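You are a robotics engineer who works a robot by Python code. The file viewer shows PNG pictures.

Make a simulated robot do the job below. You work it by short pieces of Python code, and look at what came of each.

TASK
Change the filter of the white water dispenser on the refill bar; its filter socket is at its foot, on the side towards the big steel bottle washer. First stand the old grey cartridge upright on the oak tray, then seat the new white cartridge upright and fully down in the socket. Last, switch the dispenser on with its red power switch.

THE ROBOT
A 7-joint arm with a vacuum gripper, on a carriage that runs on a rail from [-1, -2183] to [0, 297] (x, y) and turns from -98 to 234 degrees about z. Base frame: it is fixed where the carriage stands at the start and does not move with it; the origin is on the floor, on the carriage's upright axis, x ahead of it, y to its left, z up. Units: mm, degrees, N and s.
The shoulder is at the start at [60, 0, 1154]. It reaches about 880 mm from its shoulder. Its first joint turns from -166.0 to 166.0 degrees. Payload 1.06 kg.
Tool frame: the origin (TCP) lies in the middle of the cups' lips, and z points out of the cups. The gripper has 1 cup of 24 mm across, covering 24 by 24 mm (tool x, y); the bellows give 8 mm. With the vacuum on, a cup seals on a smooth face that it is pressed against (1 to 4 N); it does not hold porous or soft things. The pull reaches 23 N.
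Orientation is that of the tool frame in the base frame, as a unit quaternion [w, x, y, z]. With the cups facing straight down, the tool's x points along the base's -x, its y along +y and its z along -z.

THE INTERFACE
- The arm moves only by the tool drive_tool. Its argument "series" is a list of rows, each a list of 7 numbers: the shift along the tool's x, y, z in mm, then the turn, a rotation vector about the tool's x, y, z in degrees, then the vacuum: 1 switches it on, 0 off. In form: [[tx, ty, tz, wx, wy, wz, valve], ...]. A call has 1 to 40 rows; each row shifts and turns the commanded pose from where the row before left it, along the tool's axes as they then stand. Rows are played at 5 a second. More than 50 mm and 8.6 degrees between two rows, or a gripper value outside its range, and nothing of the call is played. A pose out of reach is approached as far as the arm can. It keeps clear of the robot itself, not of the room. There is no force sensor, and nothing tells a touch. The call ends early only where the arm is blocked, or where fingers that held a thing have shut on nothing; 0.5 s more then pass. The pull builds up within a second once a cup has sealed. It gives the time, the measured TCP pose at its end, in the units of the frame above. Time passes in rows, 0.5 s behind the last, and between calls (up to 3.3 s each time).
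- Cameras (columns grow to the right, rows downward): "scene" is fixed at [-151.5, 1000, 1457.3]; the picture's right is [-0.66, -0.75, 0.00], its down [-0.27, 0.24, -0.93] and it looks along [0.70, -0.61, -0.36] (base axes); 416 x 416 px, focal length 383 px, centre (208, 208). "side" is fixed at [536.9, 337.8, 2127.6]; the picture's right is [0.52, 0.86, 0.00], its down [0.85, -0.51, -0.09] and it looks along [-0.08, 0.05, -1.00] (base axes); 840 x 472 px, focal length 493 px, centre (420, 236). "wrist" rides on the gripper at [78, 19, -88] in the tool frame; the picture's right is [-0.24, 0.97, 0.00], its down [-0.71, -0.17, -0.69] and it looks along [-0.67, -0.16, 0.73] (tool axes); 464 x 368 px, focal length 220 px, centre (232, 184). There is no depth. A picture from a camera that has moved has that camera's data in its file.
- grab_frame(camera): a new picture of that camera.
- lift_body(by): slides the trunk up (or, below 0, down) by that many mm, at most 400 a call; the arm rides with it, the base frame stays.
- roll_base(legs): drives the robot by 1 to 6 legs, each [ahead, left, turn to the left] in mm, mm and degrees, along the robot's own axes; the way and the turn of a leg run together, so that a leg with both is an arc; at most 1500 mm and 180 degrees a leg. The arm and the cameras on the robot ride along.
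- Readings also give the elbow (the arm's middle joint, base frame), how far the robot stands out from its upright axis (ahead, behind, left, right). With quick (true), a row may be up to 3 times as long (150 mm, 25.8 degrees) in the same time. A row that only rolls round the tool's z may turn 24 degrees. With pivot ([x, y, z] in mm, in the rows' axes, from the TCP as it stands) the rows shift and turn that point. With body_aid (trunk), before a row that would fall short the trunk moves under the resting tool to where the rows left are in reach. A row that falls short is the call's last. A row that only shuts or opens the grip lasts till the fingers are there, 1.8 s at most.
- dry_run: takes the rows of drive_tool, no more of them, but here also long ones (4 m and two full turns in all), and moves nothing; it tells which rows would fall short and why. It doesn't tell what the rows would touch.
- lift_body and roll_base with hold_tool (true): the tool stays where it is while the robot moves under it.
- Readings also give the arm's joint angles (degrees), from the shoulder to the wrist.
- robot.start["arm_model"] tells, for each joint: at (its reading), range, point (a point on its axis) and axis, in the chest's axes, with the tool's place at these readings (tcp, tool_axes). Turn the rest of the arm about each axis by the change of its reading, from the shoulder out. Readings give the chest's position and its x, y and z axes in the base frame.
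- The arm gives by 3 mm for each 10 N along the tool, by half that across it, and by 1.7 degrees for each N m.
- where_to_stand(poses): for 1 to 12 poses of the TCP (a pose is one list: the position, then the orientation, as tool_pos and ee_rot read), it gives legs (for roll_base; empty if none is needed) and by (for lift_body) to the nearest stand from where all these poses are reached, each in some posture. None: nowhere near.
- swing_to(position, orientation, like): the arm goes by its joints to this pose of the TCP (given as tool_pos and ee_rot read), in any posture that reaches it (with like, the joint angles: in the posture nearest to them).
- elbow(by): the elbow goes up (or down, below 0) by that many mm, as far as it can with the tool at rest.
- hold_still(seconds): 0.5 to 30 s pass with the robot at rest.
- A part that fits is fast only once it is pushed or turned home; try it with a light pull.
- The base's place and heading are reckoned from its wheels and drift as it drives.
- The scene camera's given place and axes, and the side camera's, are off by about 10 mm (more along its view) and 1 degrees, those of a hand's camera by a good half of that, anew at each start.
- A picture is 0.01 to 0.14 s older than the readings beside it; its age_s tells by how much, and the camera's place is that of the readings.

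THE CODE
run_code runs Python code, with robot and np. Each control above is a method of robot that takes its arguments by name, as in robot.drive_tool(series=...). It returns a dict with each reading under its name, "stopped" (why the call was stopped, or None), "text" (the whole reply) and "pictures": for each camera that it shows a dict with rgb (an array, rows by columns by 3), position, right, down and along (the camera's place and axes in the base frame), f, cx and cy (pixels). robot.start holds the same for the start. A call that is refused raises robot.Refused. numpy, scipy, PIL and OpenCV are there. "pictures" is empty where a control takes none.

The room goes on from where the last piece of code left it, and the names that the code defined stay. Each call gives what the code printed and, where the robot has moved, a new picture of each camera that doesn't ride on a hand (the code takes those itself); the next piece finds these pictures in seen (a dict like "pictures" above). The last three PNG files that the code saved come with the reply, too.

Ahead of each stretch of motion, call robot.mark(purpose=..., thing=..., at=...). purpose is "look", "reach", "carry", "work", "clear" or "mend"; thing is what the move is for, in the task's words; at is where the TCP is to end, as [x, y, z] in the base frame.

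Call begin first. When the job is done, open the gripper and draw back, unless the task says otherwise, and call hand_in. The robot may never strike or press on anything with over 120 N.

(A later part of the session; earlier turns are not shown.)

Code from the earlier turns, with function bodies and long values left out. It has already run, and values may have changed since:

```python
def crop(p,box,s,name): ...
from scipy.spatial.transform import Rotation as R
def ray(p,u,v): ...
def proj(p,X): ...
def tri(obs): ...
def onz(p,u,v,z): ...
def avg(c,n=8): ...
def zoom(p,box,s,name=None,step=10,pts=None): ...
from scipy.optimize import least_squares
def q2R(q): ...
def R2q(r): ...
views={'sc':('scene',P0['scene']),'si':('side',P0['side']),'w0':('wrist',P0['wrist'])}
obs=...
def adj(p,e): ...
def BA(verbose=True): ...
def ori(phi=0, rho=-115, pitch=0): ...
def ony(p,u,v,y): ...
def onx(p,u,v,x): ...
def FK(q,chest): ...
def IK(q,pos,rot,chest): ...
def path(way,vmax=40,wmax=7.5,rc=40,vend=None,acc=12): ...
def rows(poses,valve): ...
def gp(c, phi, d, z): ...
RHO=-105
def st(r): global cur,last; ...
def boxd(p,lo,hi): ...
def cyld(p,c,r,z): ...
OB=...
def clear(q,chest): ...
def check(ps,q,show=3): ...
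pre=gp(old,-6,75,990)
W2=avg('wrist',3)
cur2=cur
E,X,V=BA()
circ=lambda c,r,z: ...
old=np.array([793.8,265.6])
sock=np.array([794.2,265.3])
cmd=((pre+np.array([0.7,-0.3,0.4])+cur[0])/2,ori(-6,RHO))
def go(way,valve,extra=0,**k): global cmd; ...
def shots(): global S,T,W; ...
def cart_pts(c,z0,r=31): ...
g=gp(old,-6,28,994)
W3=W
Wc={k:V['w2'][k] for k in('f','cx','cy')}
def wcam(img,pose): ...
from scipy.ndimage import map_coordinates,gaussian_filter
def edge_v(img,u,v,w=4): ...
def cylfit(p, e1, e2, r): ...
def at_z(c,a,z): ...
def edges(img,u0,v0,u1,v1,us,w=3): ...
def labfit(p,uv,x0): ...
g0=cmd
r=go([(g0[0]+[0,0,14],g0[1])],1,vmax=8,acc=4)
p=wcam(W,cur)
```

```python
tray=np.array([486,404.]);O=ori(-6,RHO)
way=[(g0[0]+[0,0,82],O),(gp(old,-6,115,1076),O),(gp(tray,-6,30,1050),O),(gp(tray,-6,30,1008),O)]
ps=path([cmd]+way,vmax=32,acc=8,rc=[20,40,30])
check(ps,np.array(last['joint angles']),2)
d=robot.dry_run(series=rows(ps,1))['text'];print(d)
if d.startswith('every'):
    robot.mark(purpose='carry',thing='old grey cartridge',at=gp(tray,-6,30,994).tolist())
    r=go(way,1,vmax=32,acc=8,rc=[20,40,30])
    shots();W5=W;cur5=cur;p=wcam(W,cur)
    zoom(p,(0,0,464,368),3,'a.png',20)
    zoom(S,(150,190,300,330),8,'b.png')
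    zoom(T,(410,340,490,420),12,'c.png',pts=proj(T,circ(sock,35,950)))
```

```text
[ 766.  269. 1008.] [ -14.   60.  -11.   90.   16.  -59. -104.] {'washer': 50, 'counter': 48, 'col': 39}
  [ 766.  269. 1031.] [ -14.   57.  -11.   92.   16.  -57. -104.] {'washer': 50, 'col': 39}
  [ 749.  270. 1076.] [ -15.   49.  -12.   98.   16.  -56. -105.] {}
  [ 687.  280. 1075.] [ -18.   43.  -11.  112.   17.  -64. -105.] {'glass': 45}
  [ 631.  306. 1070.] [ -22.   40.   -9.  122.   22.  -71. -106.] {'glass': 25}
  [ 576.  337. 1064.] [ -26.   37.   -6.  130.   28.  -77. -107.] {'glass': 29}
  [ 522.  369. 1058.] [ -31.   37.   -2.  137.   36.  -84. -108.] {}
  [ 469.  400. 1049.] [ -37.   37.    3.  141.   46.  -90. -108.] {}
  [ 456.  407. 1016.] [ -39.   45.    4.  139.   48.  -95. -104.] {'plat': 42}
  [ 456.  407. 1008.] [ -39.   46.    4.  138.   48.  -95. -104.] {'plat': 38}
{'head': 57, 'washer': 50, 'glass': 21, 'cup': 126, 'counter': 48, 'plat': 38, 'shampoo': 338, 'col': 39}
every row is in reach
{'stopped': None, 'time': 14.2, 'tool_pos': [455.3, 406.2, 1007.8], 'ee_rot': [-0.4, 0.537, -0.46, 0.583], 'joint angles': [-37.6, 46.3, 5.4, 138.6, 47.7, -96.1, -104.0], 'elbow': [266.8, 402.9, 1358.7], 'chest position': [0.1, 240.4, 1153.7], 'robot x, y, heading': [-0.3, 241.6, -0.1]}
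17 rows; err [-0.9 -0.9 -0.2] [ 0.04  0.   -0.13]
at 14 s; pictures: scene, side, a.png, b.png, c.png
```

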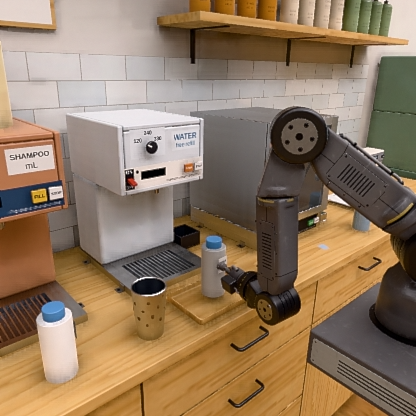

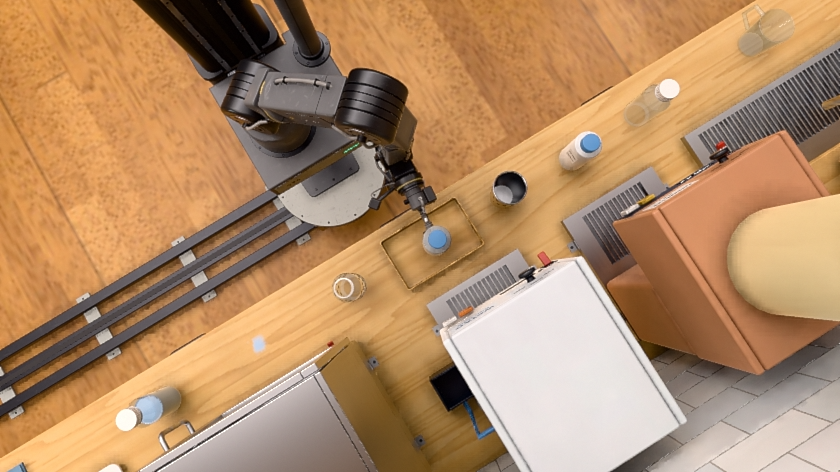

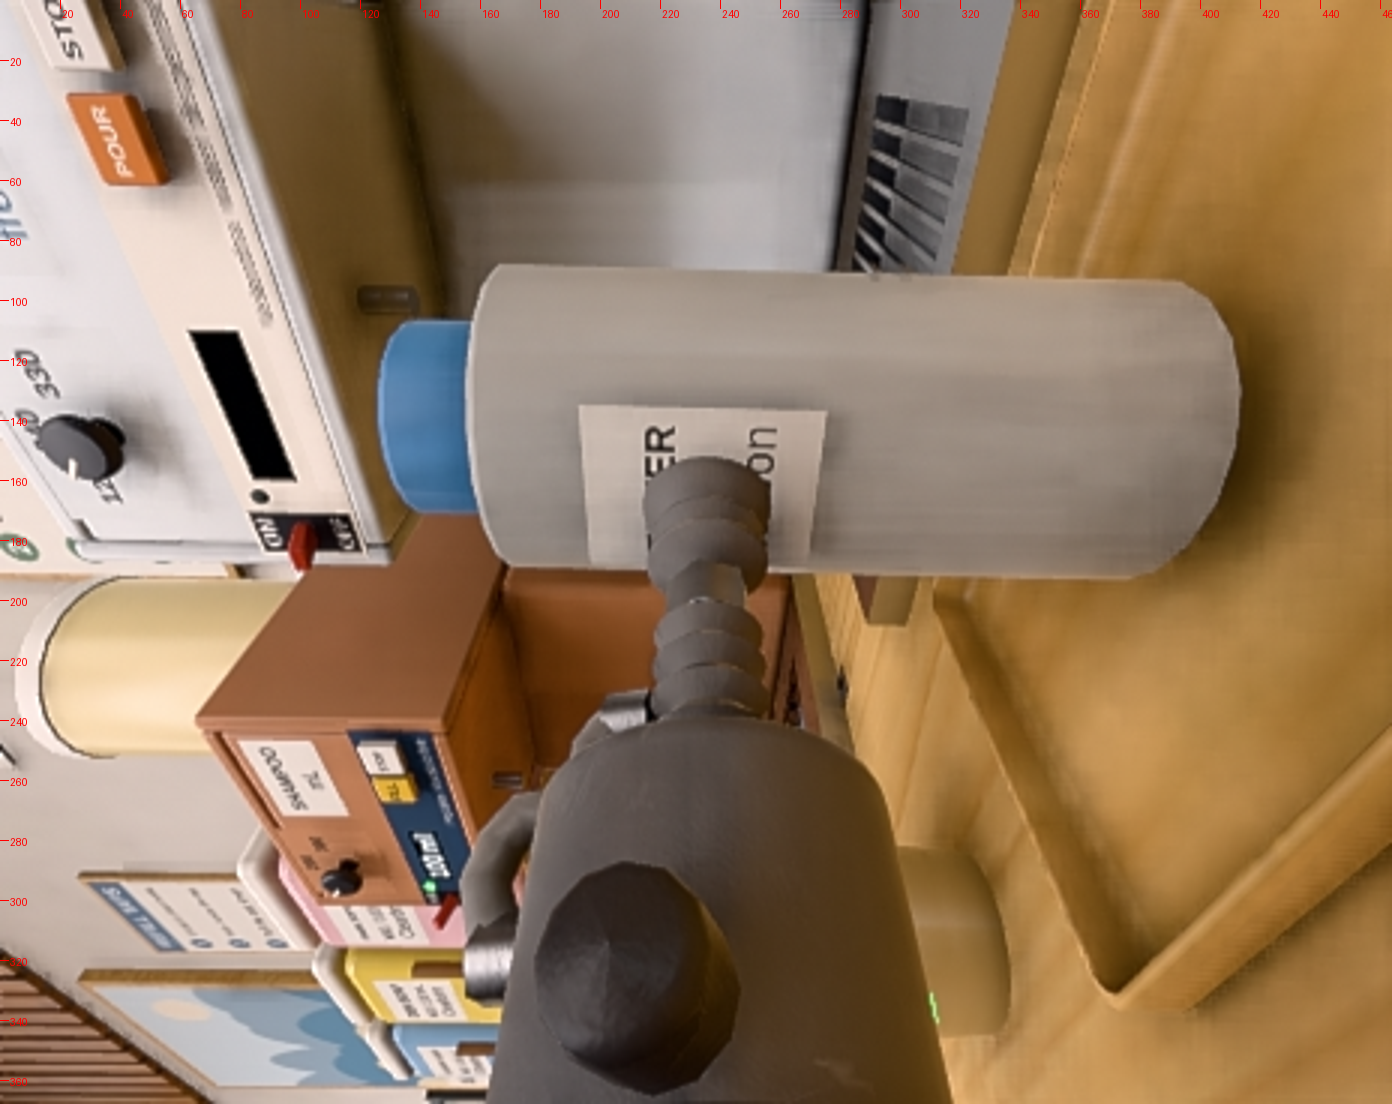

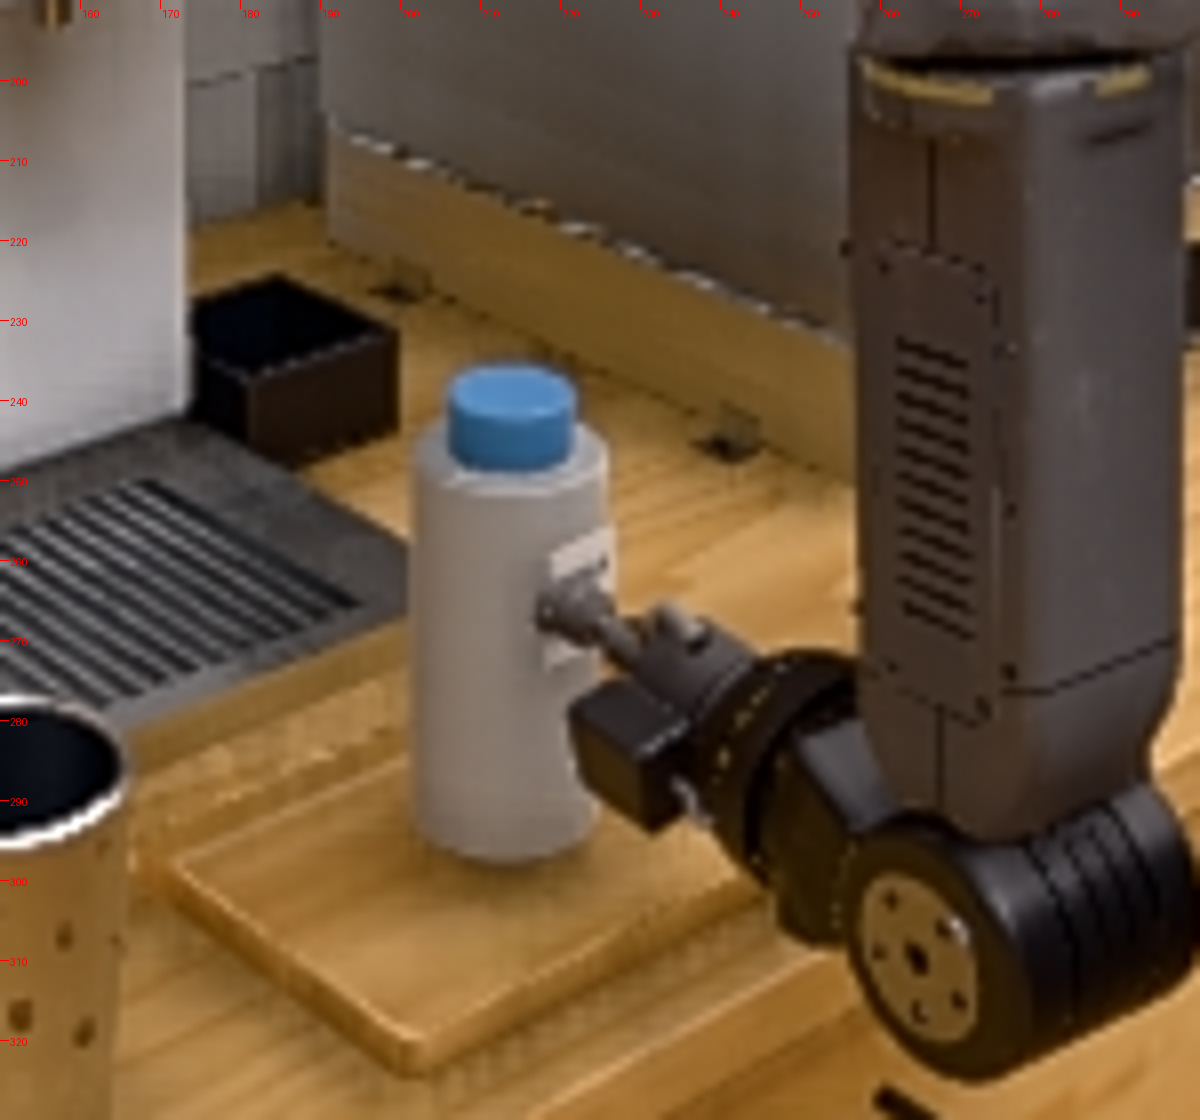

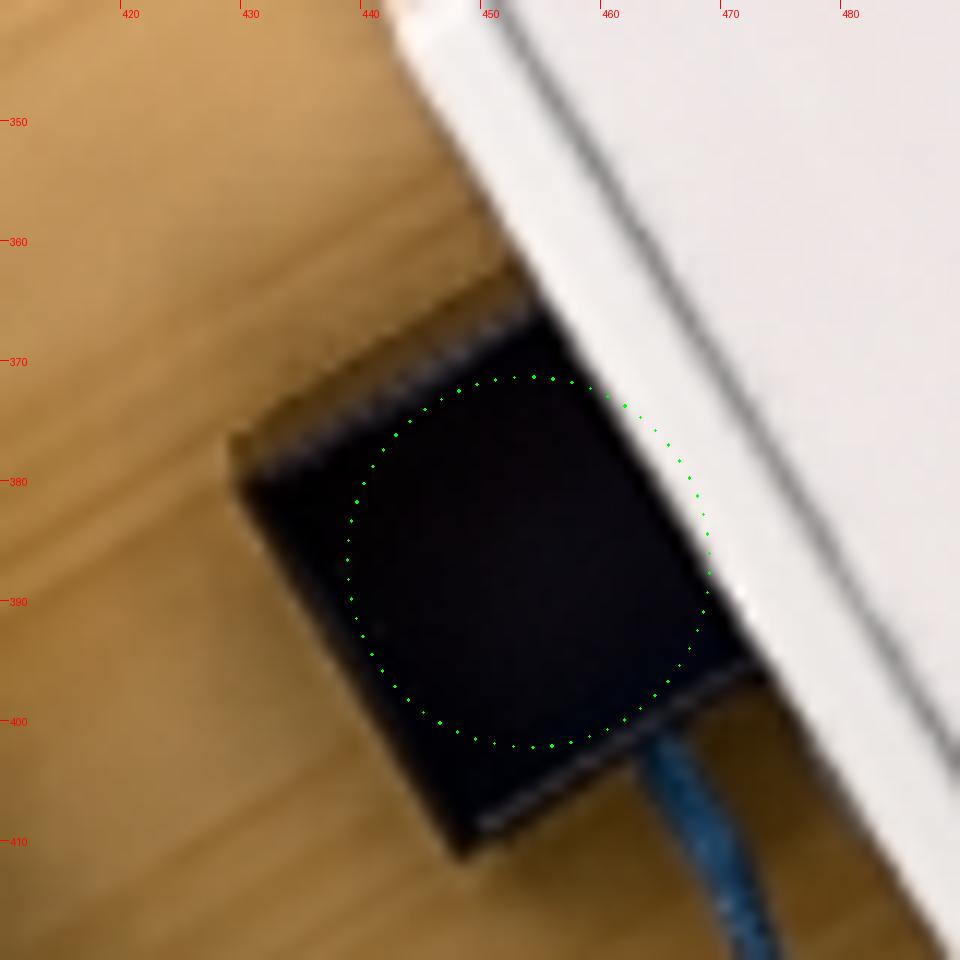

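```python
views['w5']=('wrist',avg('wrist',3))
obs['trC']['w5']=(371,335);obs['bolt4']['w5']=(280.3,228);obs['grA']['w5']=(322.5,36)
obs['lamp']={'sc':(137.4,172.1),'w1':(440.4,200.2),'w5':(86.8,165.5)}
obs['disTL']={'sc':(141,171.5),'w1':(434,200.7),'w5':(84.3,159.7)}
obs['disBL']={'sc':(141.3,180),'w1':(426.6,192.2),'w5':(98.7,160)}
obs['disTR']={'sc':(165.8,166.8),'w1':(389.7,207.3),'w5':(62.5,110)}
obs['disBR']={'sc':(165.8,175),'w1':(383.7,198.7),'w5':(79,110.3)}
obs['plTR']={'sc':(133.8,169),'w1':(450.5,203.5),'w5':(83.5,170.5)}
obs['plBR']={'sc':(135,188.7),'w1':(430.5,183.2),'w5':(116.5,171.3)}
obs['soBR']['sc']=(184.5,224)
E,X,V=BA(False)
print({k:v.round(1) for k,v in E.items()})
for k in['newcap','oldcap','trA','trB','trC','trD','lamp','plTR','plBR','sw','soFR','soFL','soBR','cup','knob']:print(k,X[k].round(1))
p=wcam(W5,cur5)
c,a=cylfit(p,edges(W5,172,88.3,390,93.6,range(172,390,8)),edges(W5,172,189,370,192.5,[172,178,184,190]+list(range(276,372,8))),31)
print('axis',at_z(c,a,1008).round(1),np.degrees(a[:2]).round(1))
def oncyl(p,u,v,c,r):
    o,d=ray(p,u,v);A=d[:2]@d[:2];B=d[:2]@(o[:2]-c[:2]);C=(o[:2]-c[:2])@(o[:2]-c[:2])-r*r
    return o+d*(-B-np.sqrt(B*B-A*C))/A
print('bottom',oncyl(p,413.6,132,at_z(c,a,920),31),'top',oncyl(p,126,135,at_z(c,a,1060),19))
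zoom(p,(290,180,464,350),7,'a.png');zoom(p,(320,0,420,100),10,'b.png');zoom(p,(75,155,135,200),16,'c.png')
```

```text
{'scene': array([  2.9, -10.3,  -2.9,   0.9,   0.5,  -0.8]), 'side': array([-5.8,  4. ,  9.1, -0.3,  0. ,  0.5]), 'wrist': array([-0.6,  6.5,  2.3,  0.5, -0.1,  0.1])}
newcap [ 482.3  809.2 1049.5]
oldcap [ 793.7  264.6 1054.4]
trA [549.2 290.8 915.8]
trB [414.  290.4 915.7]
trC [413.5 506.9 916. ]
trD [547.9 508.6 916.2]
lamp [ 641.   522.3 1226.4]
plTR [ 641.7  532.1 1235.6]
plBR [ 640.9  531.6 1184.7]
sw [ 616.5  544.  1204.1]
soFR [752.5 223.7 950. ]
soFL [750.1 305.7 950.9]
soBR [835.9 223.2 950.1]
cup [ 471.7  609.4 1019.4]
knob [ 623.4  488.3 1285.5]
axis [ 486.3  404.4 1008. ] [ 0.8 -0. ]
bottom [461.04505677 384.87618559 918.67453461] top [ 471.14424969  393.85002992 1068.84066698]
at 14 s; pictures: a.png, b.png, c.png
```

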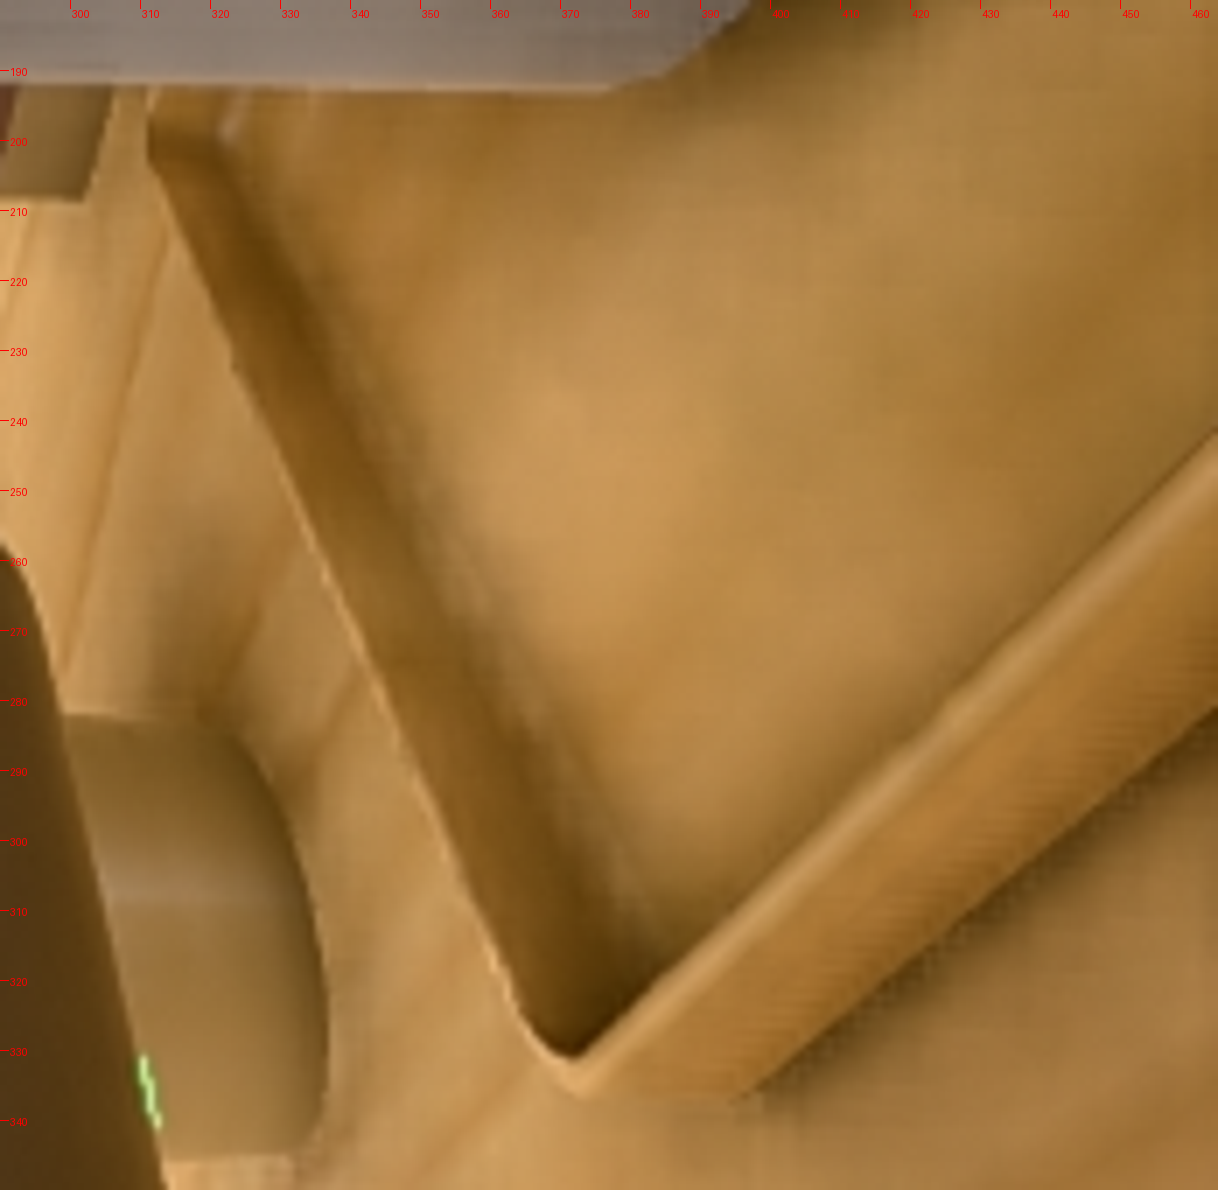

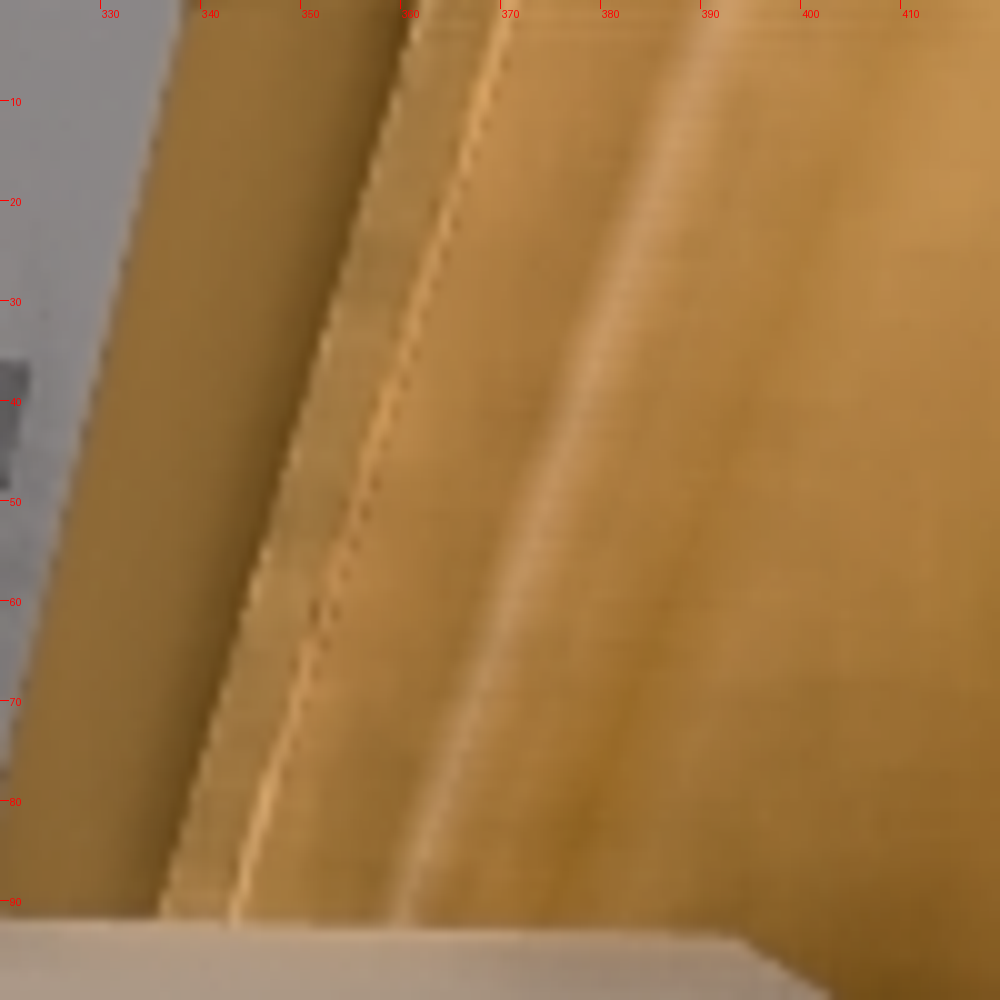

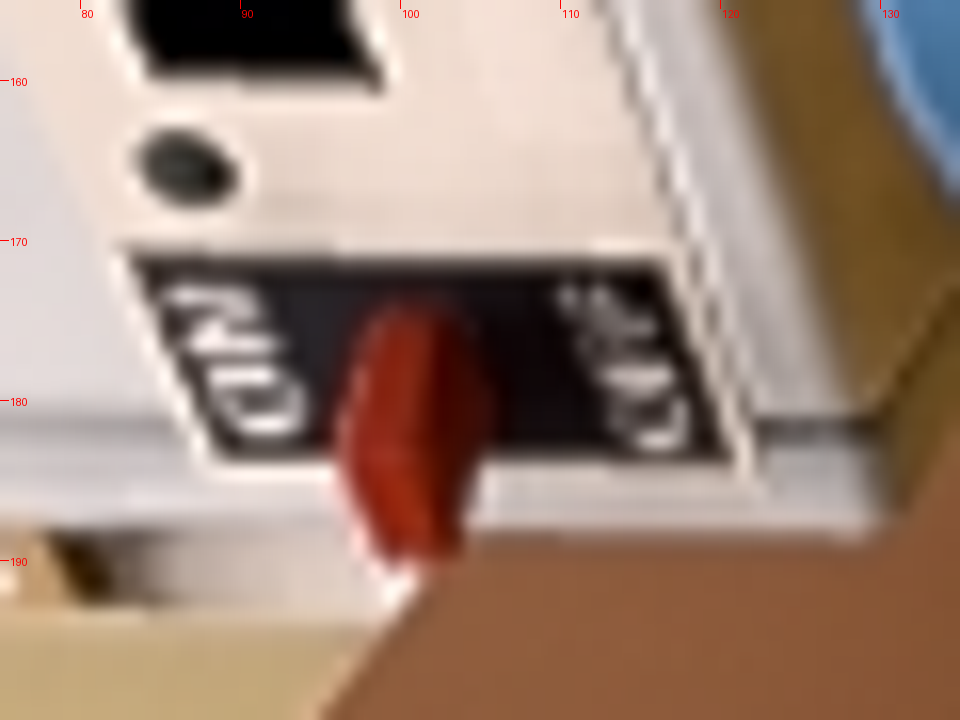

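```python
for a_,b_ in [((333,250),(347,250)),((355,300),(373,300))]:
    A=onz(p,*a_,916);print(A.round(1),ony(p,*b_,A[1]-1).round(1))
A=onz(p,420,293,916);print(A.round(1),onx(p,420,317,A[0]).round(1))
robot.mark(purpose='carry',thing='old grey cartridge',at=gp(tray,-6,30,993).tolist())
r=go([(gp(tray,-6,30,993),O)],1,vmax=7,acc=3,vend=1.5)
shots();p=wcam(W,cur)
c,a=cylfit(p,edges(W,172,88.3,390,93.6,range(172,390,8),5),edges(W,172,189,370,192.5,[172,178,184,190]+list(range(276,372,8)),5),31)
print('axis',at_z(c,a,1008).round(1),np.degrees(a[:2]).round(1))
zoom(p,(110,30,464,350),3,'a.png',20)
new=X['newcap'][:2].copy();PH=18;ON=ori(PH,RHO)
OB['old']=lambda p:cyld(p,(486,404),32,1056)
OB['cup']=lambda p:cyld(p,(472,610),40,1020)
OB['glass']=lambda p:cyld(p,(471,178),33,1050)
way=[(gp(tray,-6,54,1000),O),([408,520,1022],ori(-2,RHO)),([385,690,1005],ori(10,RHO)),(gp(new,PH,100,980),ON),(gp(new,PH,62,978),ON)]
ps=path([cmd]+way,rc=[14,50,50,25]);check(ps,np.array(last['joint angles']),1)
print(robot.dry_run(series=rows(ps,0))['text'])
```

```text
[480.8 506.9 916. ] [480.2 505.9 903.8]
[436.4 507.  916. ] [436.1 506.  903.1]
[411.6 447.9 916. ] [411.6 474.6 901.7]
{'stopped': None, 'time': 15.3, 'tool_pos': [455.8, 406.0, 993.0], 'ee_rot': [-0.401, 0.535, -0.46, 0.584], 'joint angles': [-37.9, 49.6, 5.1, 137.1, 47.7, -97.4, -102.7], 'elbow': [273.1, 411.9, 1340.5], 'chest position': [0.0, 240.4, 1153.7], 'robot x, y, heading': [-0.3, 241.6, -0.1]}
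4 rows; err [-0.4 -1.1  0. ] [ 0.14 -0.25 -0.21]
axis [ 486.7  404.2 1008. ] [ 0.3 -0.1]
  [456. 407. 993.] [ -38.   49.    5.  137.   47.  -97. -103.] {'plat': 33, 'old': -10}
  [446. 408. 996.] [ -38.   49.    6.  138.   49.  -98. -103.] {'plat': 24, 'old': 1}
  [ 430.  420. 1002.] [ -40.   48.    8.  140.   52.  -99. -103.] {'plat': 14, 'old': 18}
  [ 423.  451. 1008.] [ -42.   47.   11.  137.   54.  -98. -107.] {'plat': 24, 'old': 38}
  [ 415.  487. 1015.] [ -45.   46.   13.  134.   57.  -98. -111.] {'plat': 46}
  [ 408.  524. 1019.] [ -47.   47.   15.  130.   59.  -97. -114.] {}
  [ 402.  562. 1018.] [ -50.   48.   16.  126.   58.  -96. -118.] {'cup': 36}
  [ 397.  599. 1014.] [ -52.   50.   17.  121.   58.  -96. -121.] {'cup': 27}
  [ 392.  636. 1010.] [ -54.   52.   18.  116.   57.  -94. -124.] {'cup': 35}
  [ 388.  673. 1006.] [ -56.   54.   18.  110.   55.  -93. -127.] {}
  [386. 710. 999.] [ -58.   57.   18.  104.   53.  -91. -129.] {}
  [386. 747. 989.] [ -59.   61.   17.   98.   50.  -88. -132.] {}
  [394. 776. 981.] [ -60.   64.   17.   92.   48.  -84. -134.] {}
  [413. 787. 979.] [ -60.   65.   16.   87.   47.  -81. -135.] {'counter': 50}
  [423. 790. 978.] [ -59.   66.   15.   86.   46.  -80. -136.] {'counter': 45}
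{'head': 240, 'washer': 277, 'glass': 136, 'cup': 27, 'counter': 45, 'plat': 14, 'shampoo': 270, 'col': 332, 'old': -10}
every row is in reach
at 15 s; pictures: scene, side, a.png
```

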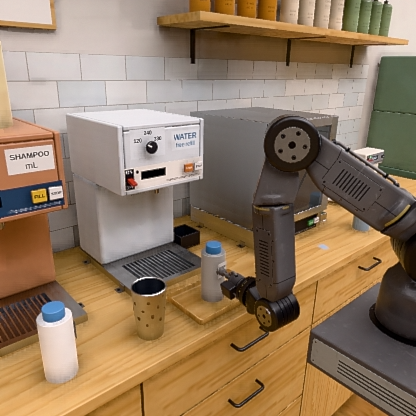

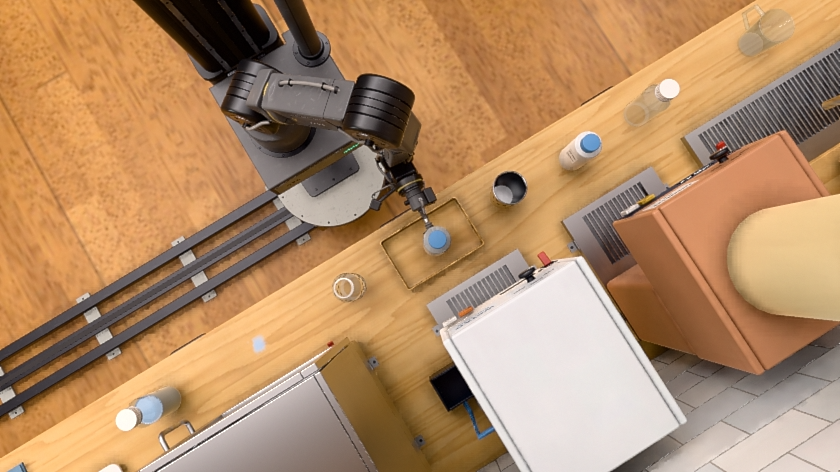

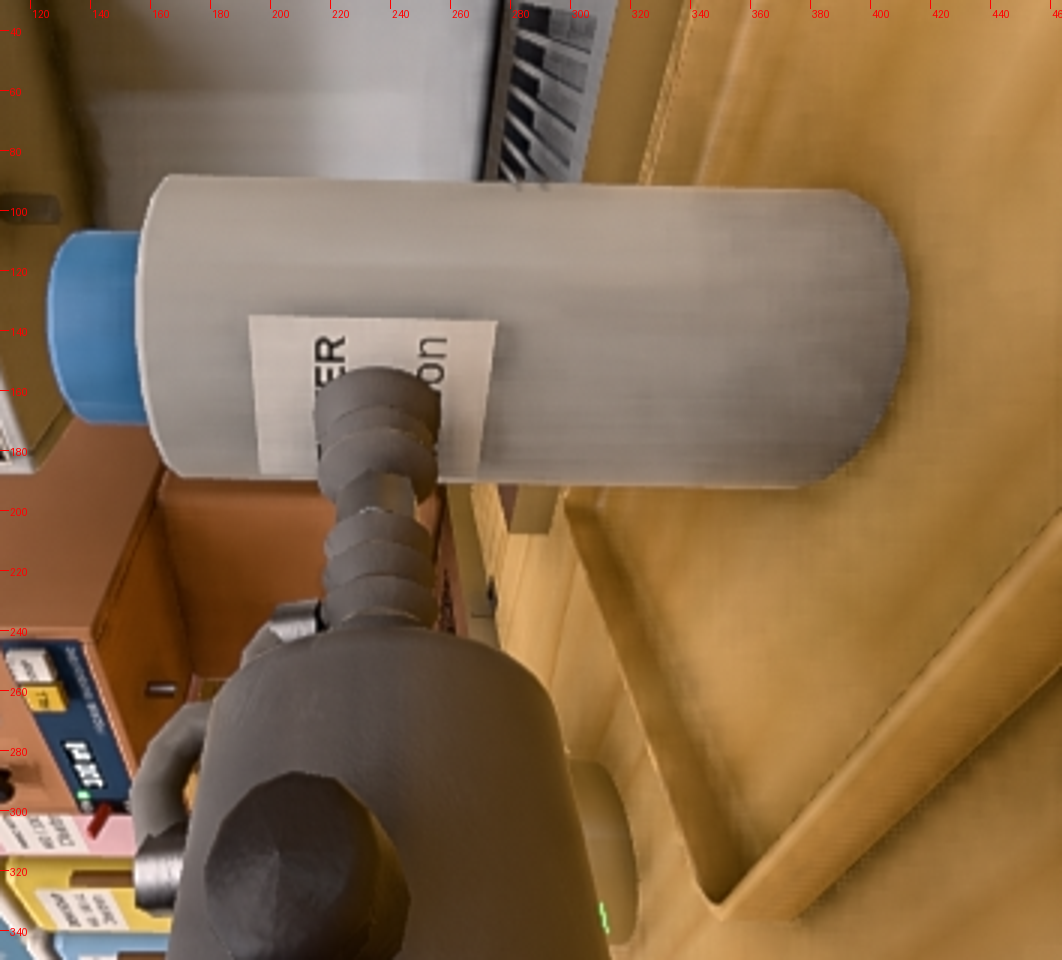

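```python
way=[(gp(tray,-6,52,1002),O),([408,520,1028],ori(-2,RHO)),([385,690,1008],ori(10,RHO)),(gp(new,PH,100,980),ON),(gp(new,PH,62,978),ON)]
ps=path([cmd]+way,rc=[12,50,50,25])
robot.mark(purpose='clear',thing='old grey cartridge',at=cmd[0].tolist())
st(robot.drive_tool(series=[[0,0,0,0,0,0,0]]))
robot.mark(purpose='reach',thing='new white cartridge',at=gp(new,PH,30,978).tolist())
r=go(way,0,rc=[12,50,50,25])
shots();W6=W;cur6=cur;p=wcam(W,cur)
zoom(p,(0,0,464,368),3,'a.png',20,pts=proj(p,cart_pts(new,900)))
zoom(S,(20,280,170,416),8,'b.png',pts=[proj(S,cur[0])])
zoom(T,(500,70,620,190),9,'c.png',pts=[proj(T,cur[0])])
```

```text
{'stopped': None, 'time': 16.1, 'tool_pos': [455.6, 407.1, 992.4], 'ee_rot': [-0.401, 0.535, -0.46, 0.584], 'joint angles': [-38.0, 49.8, 5.1, 137.0, 47.7, -97.6, -102.6], 'elbow': [277.7, 415.2, 1341.4], 'chest position': [0.0, 240.4, 1153.6], 'robot x, y, heading': [-0.3, 241.6, -0.1]}
{'stopped': None, 'time': 19.3, 'tool_pos': [421.2, 790.1, 978.1], 'ee_rot': [-0.512, 0.622, -0.337, 0.487], 'joint angles': [-59.4, 66.0, 15.3, 86.0, 46.7, -80.2, -135.5], 'elbow': [216.5, 517.8, 1253.4], 'chest position': [0.2, 240.3, 1153.3], 'robot x, y, heading': [-0.3, 241.6, -0.1]}
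14 rows; err [-2.1  0.   0.1] [-0.13  0.03 -0.02]
at 19 s; pictures: scene, side, a.png, b.png, c.png
```

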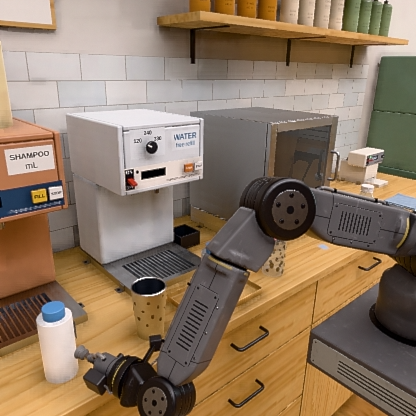

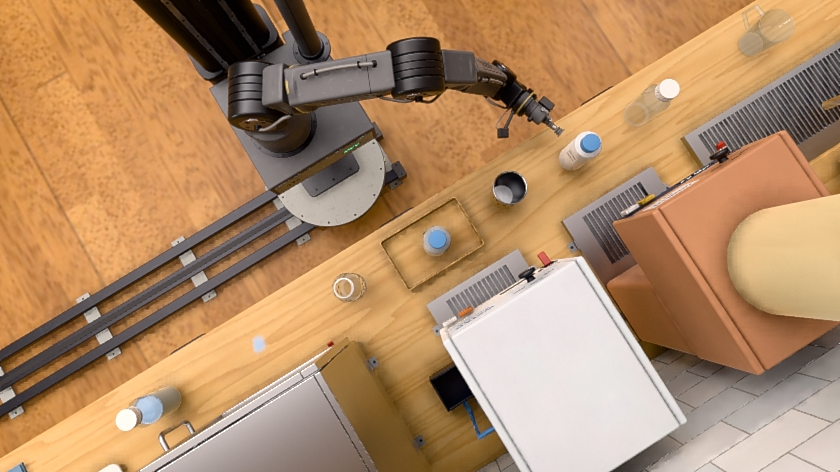

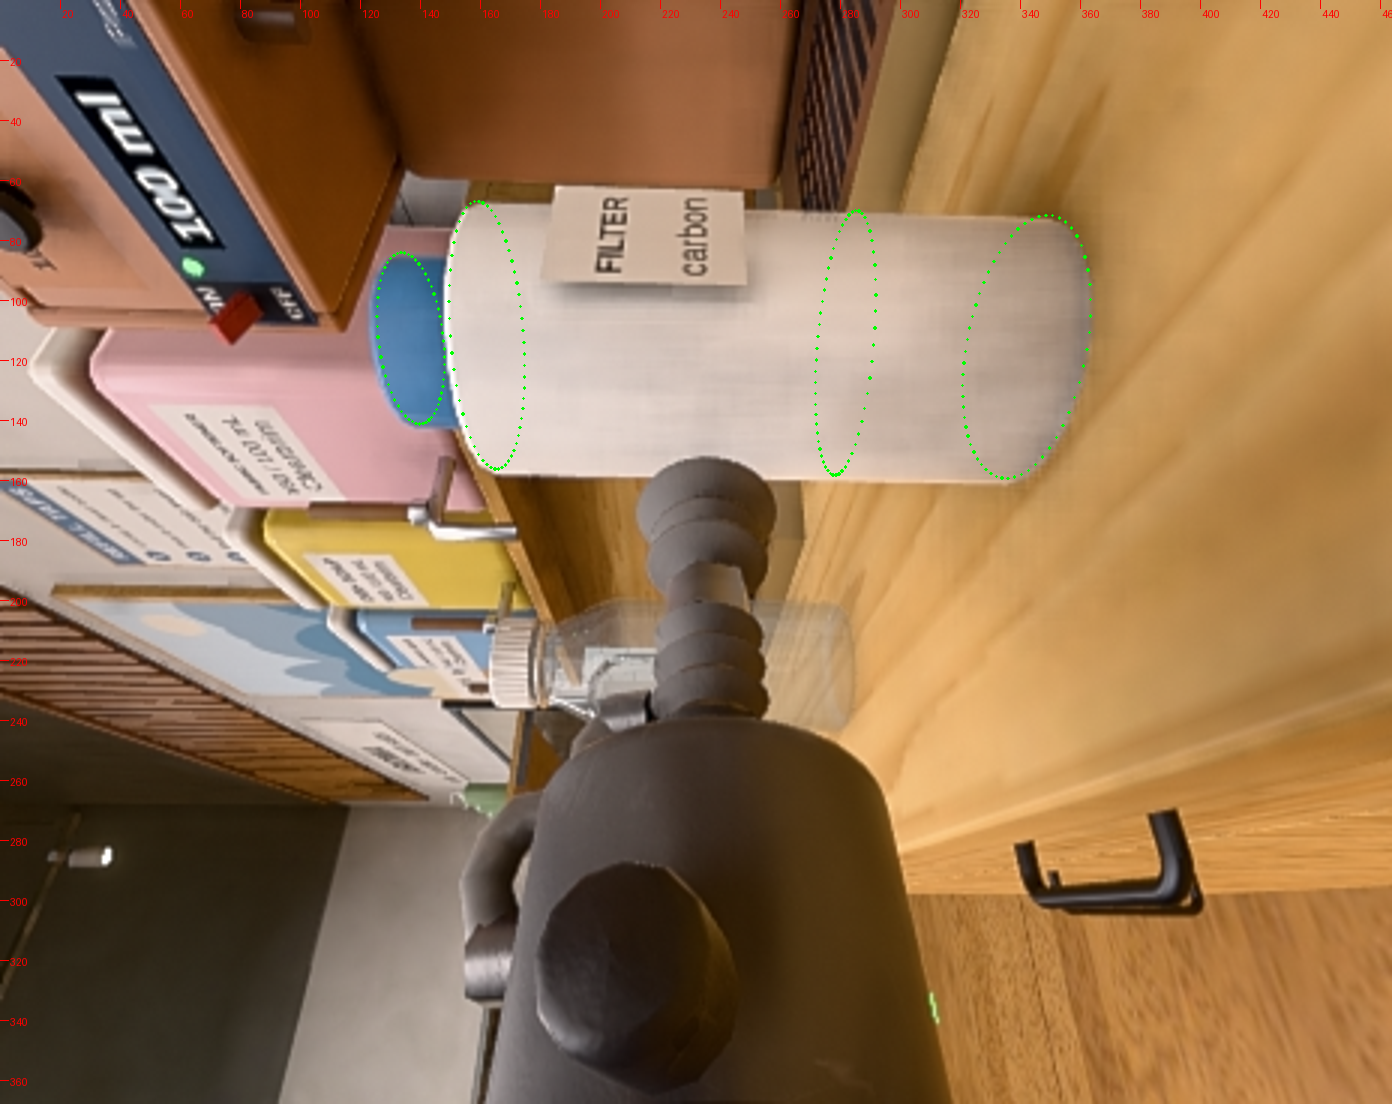

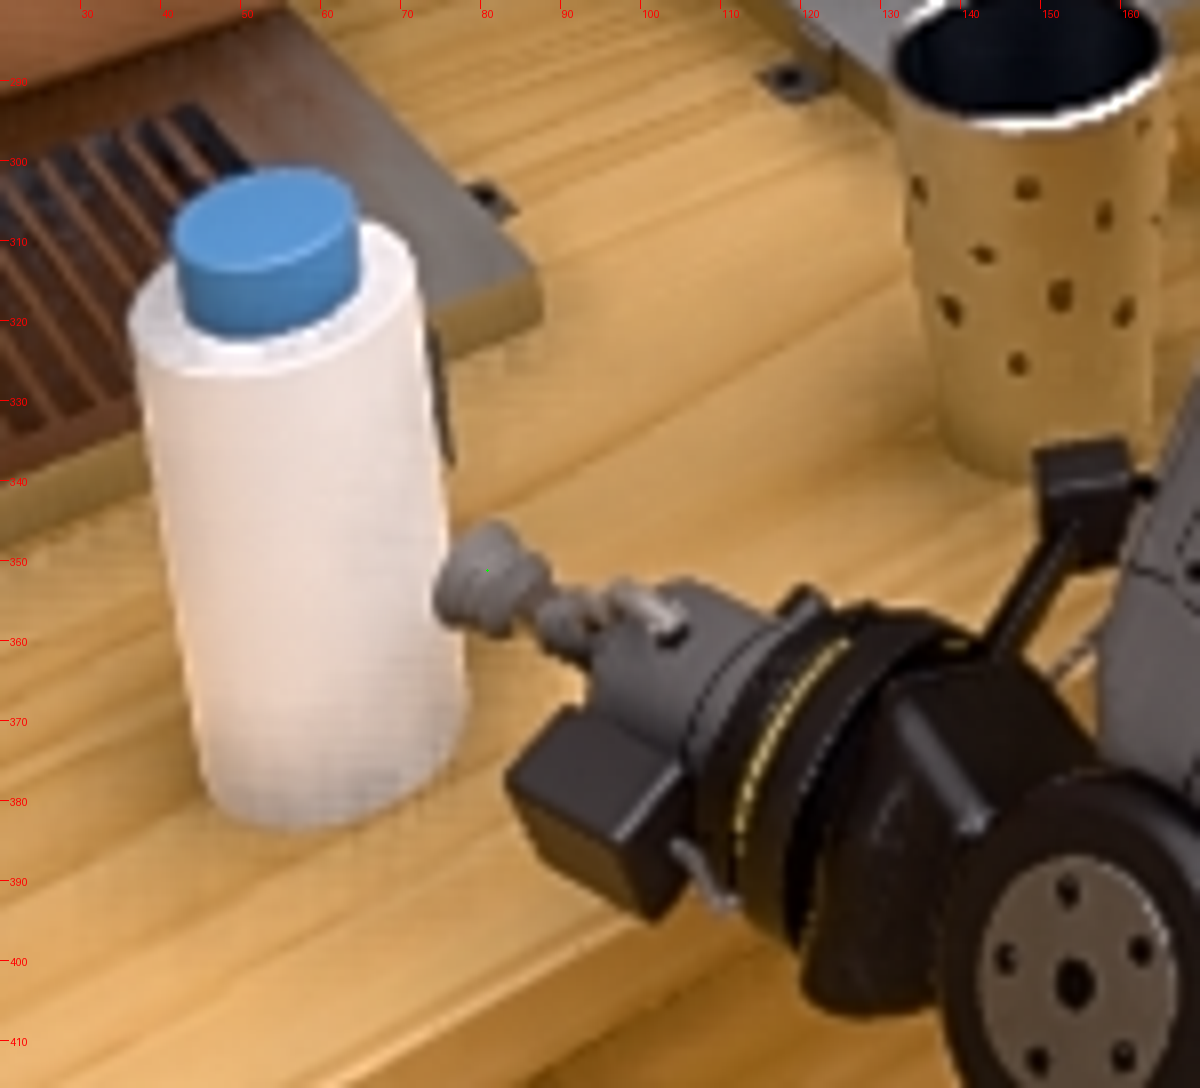

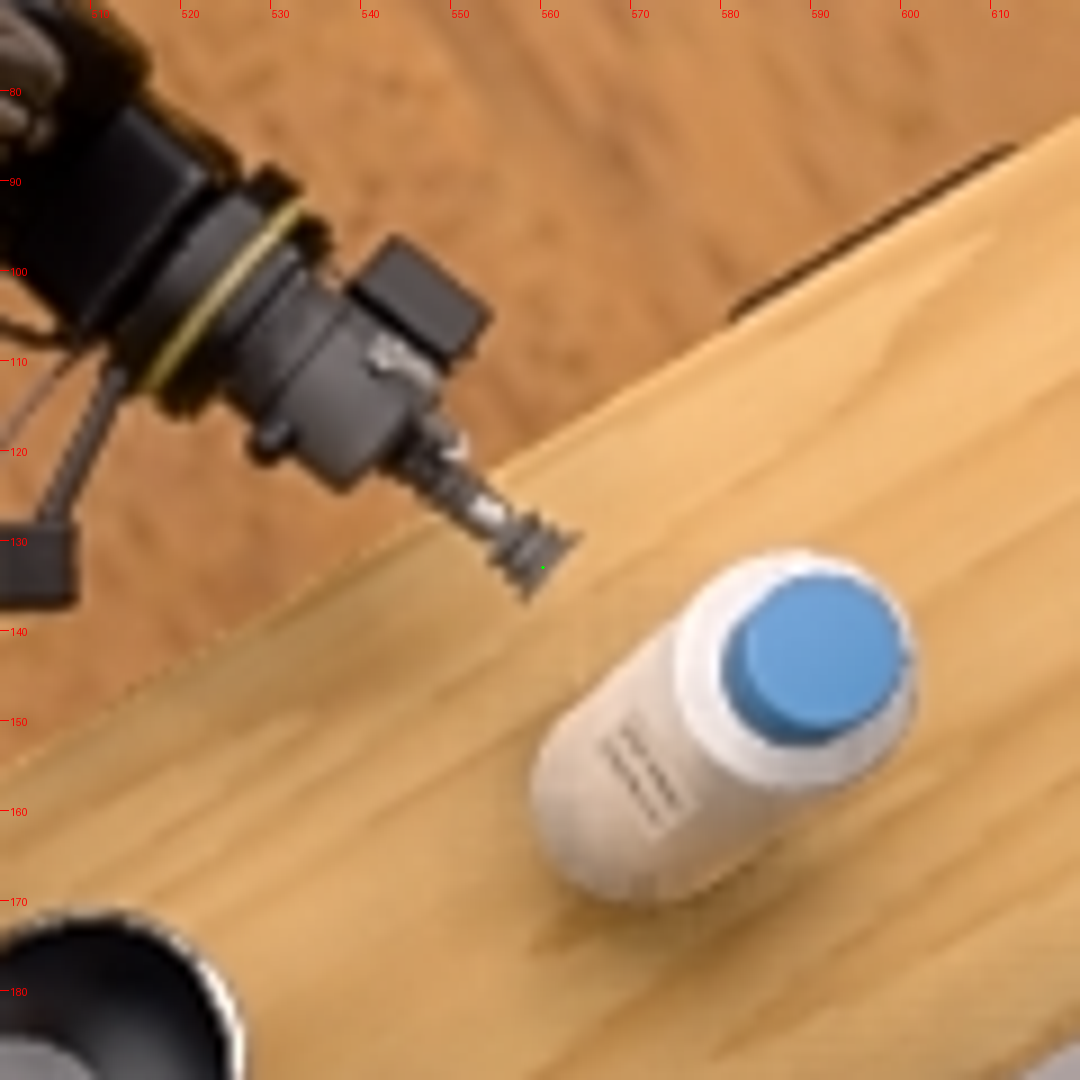

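```python
c,a=cylfit(p,edges(W6,162,67.5,345,72.3,[162,168,174,180,254,266,272,278,290,296,308,320,332,340]),edges(W6,166,157.5,330,161,[168,176,184,192,200,208,262,276,290,304,318,328]),31)
rel=R.from_euler('z',-PH,degrees=True).apply(at_z(c,a,978)-cur[0])
print(at_z(c,a,978).round(1),np.degrees(a[:2]).round(1),'rel',rel.round(1))
rel2=R.from_euler('z',-PH,degrees=True).apply(np.r_[new,978]-onz(T,561.4,133,978));print(rel2.round(1))
rel=(rel+rel2)/2
if abs(rel[1])<3 and abs(rel[0]-62)<4:
    Rz=R.from_euler('z',PH,degrees=True)
    g=cmd[0]+Rz.apply([rel[0]-28,rel[1],0]);g1=cmd[0]+Rz.apply([rel[0]-42,rel[1],0])
    robot.mark(purpose='reach',thing='new white cartridge',at=g.tolist())
    r=go([(g1,ON),(g,ON)],1,extra=3,vmax=10,acc=3,vend=1.2)
    shots();W7=W;cur7=cur;p=wcam(W,cur)
    zoom(p,(90,30,440,260),4,'a.png',20)
    zoom(T,(540,110,620,190),12,'b.png',pts=proj(T,circ(new,19,1049.5)))
```

```text
[479.4 807.8 978. ] [-0.1 -0.2] rel [60.8 -1.2 -0.1]
[62.2 -2.4  0. ]
{'stopped': None, 'time': 21.1, 'tool_pos': [455.4, 797.3, 979.3], 'ee_rot': [-0.512, 0.622, -0.338, 0.487], 'joint angles': [-57.9, 67.7, 13.9, 80.6, 45.4, -75.8, -136.9], 'elbow': [222.0, 516.6, 1245.7], 'chest position': [-0.1, 240.3, 1153.3], 'robot x, y, heading': [-0.3, 241.6, -0.1]}
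9 rows; err [-0.3 -1.4  1.3] [-0.08  0.08 -0.09]
at 21 s; pictures: scene, side, a.png, b.png
```

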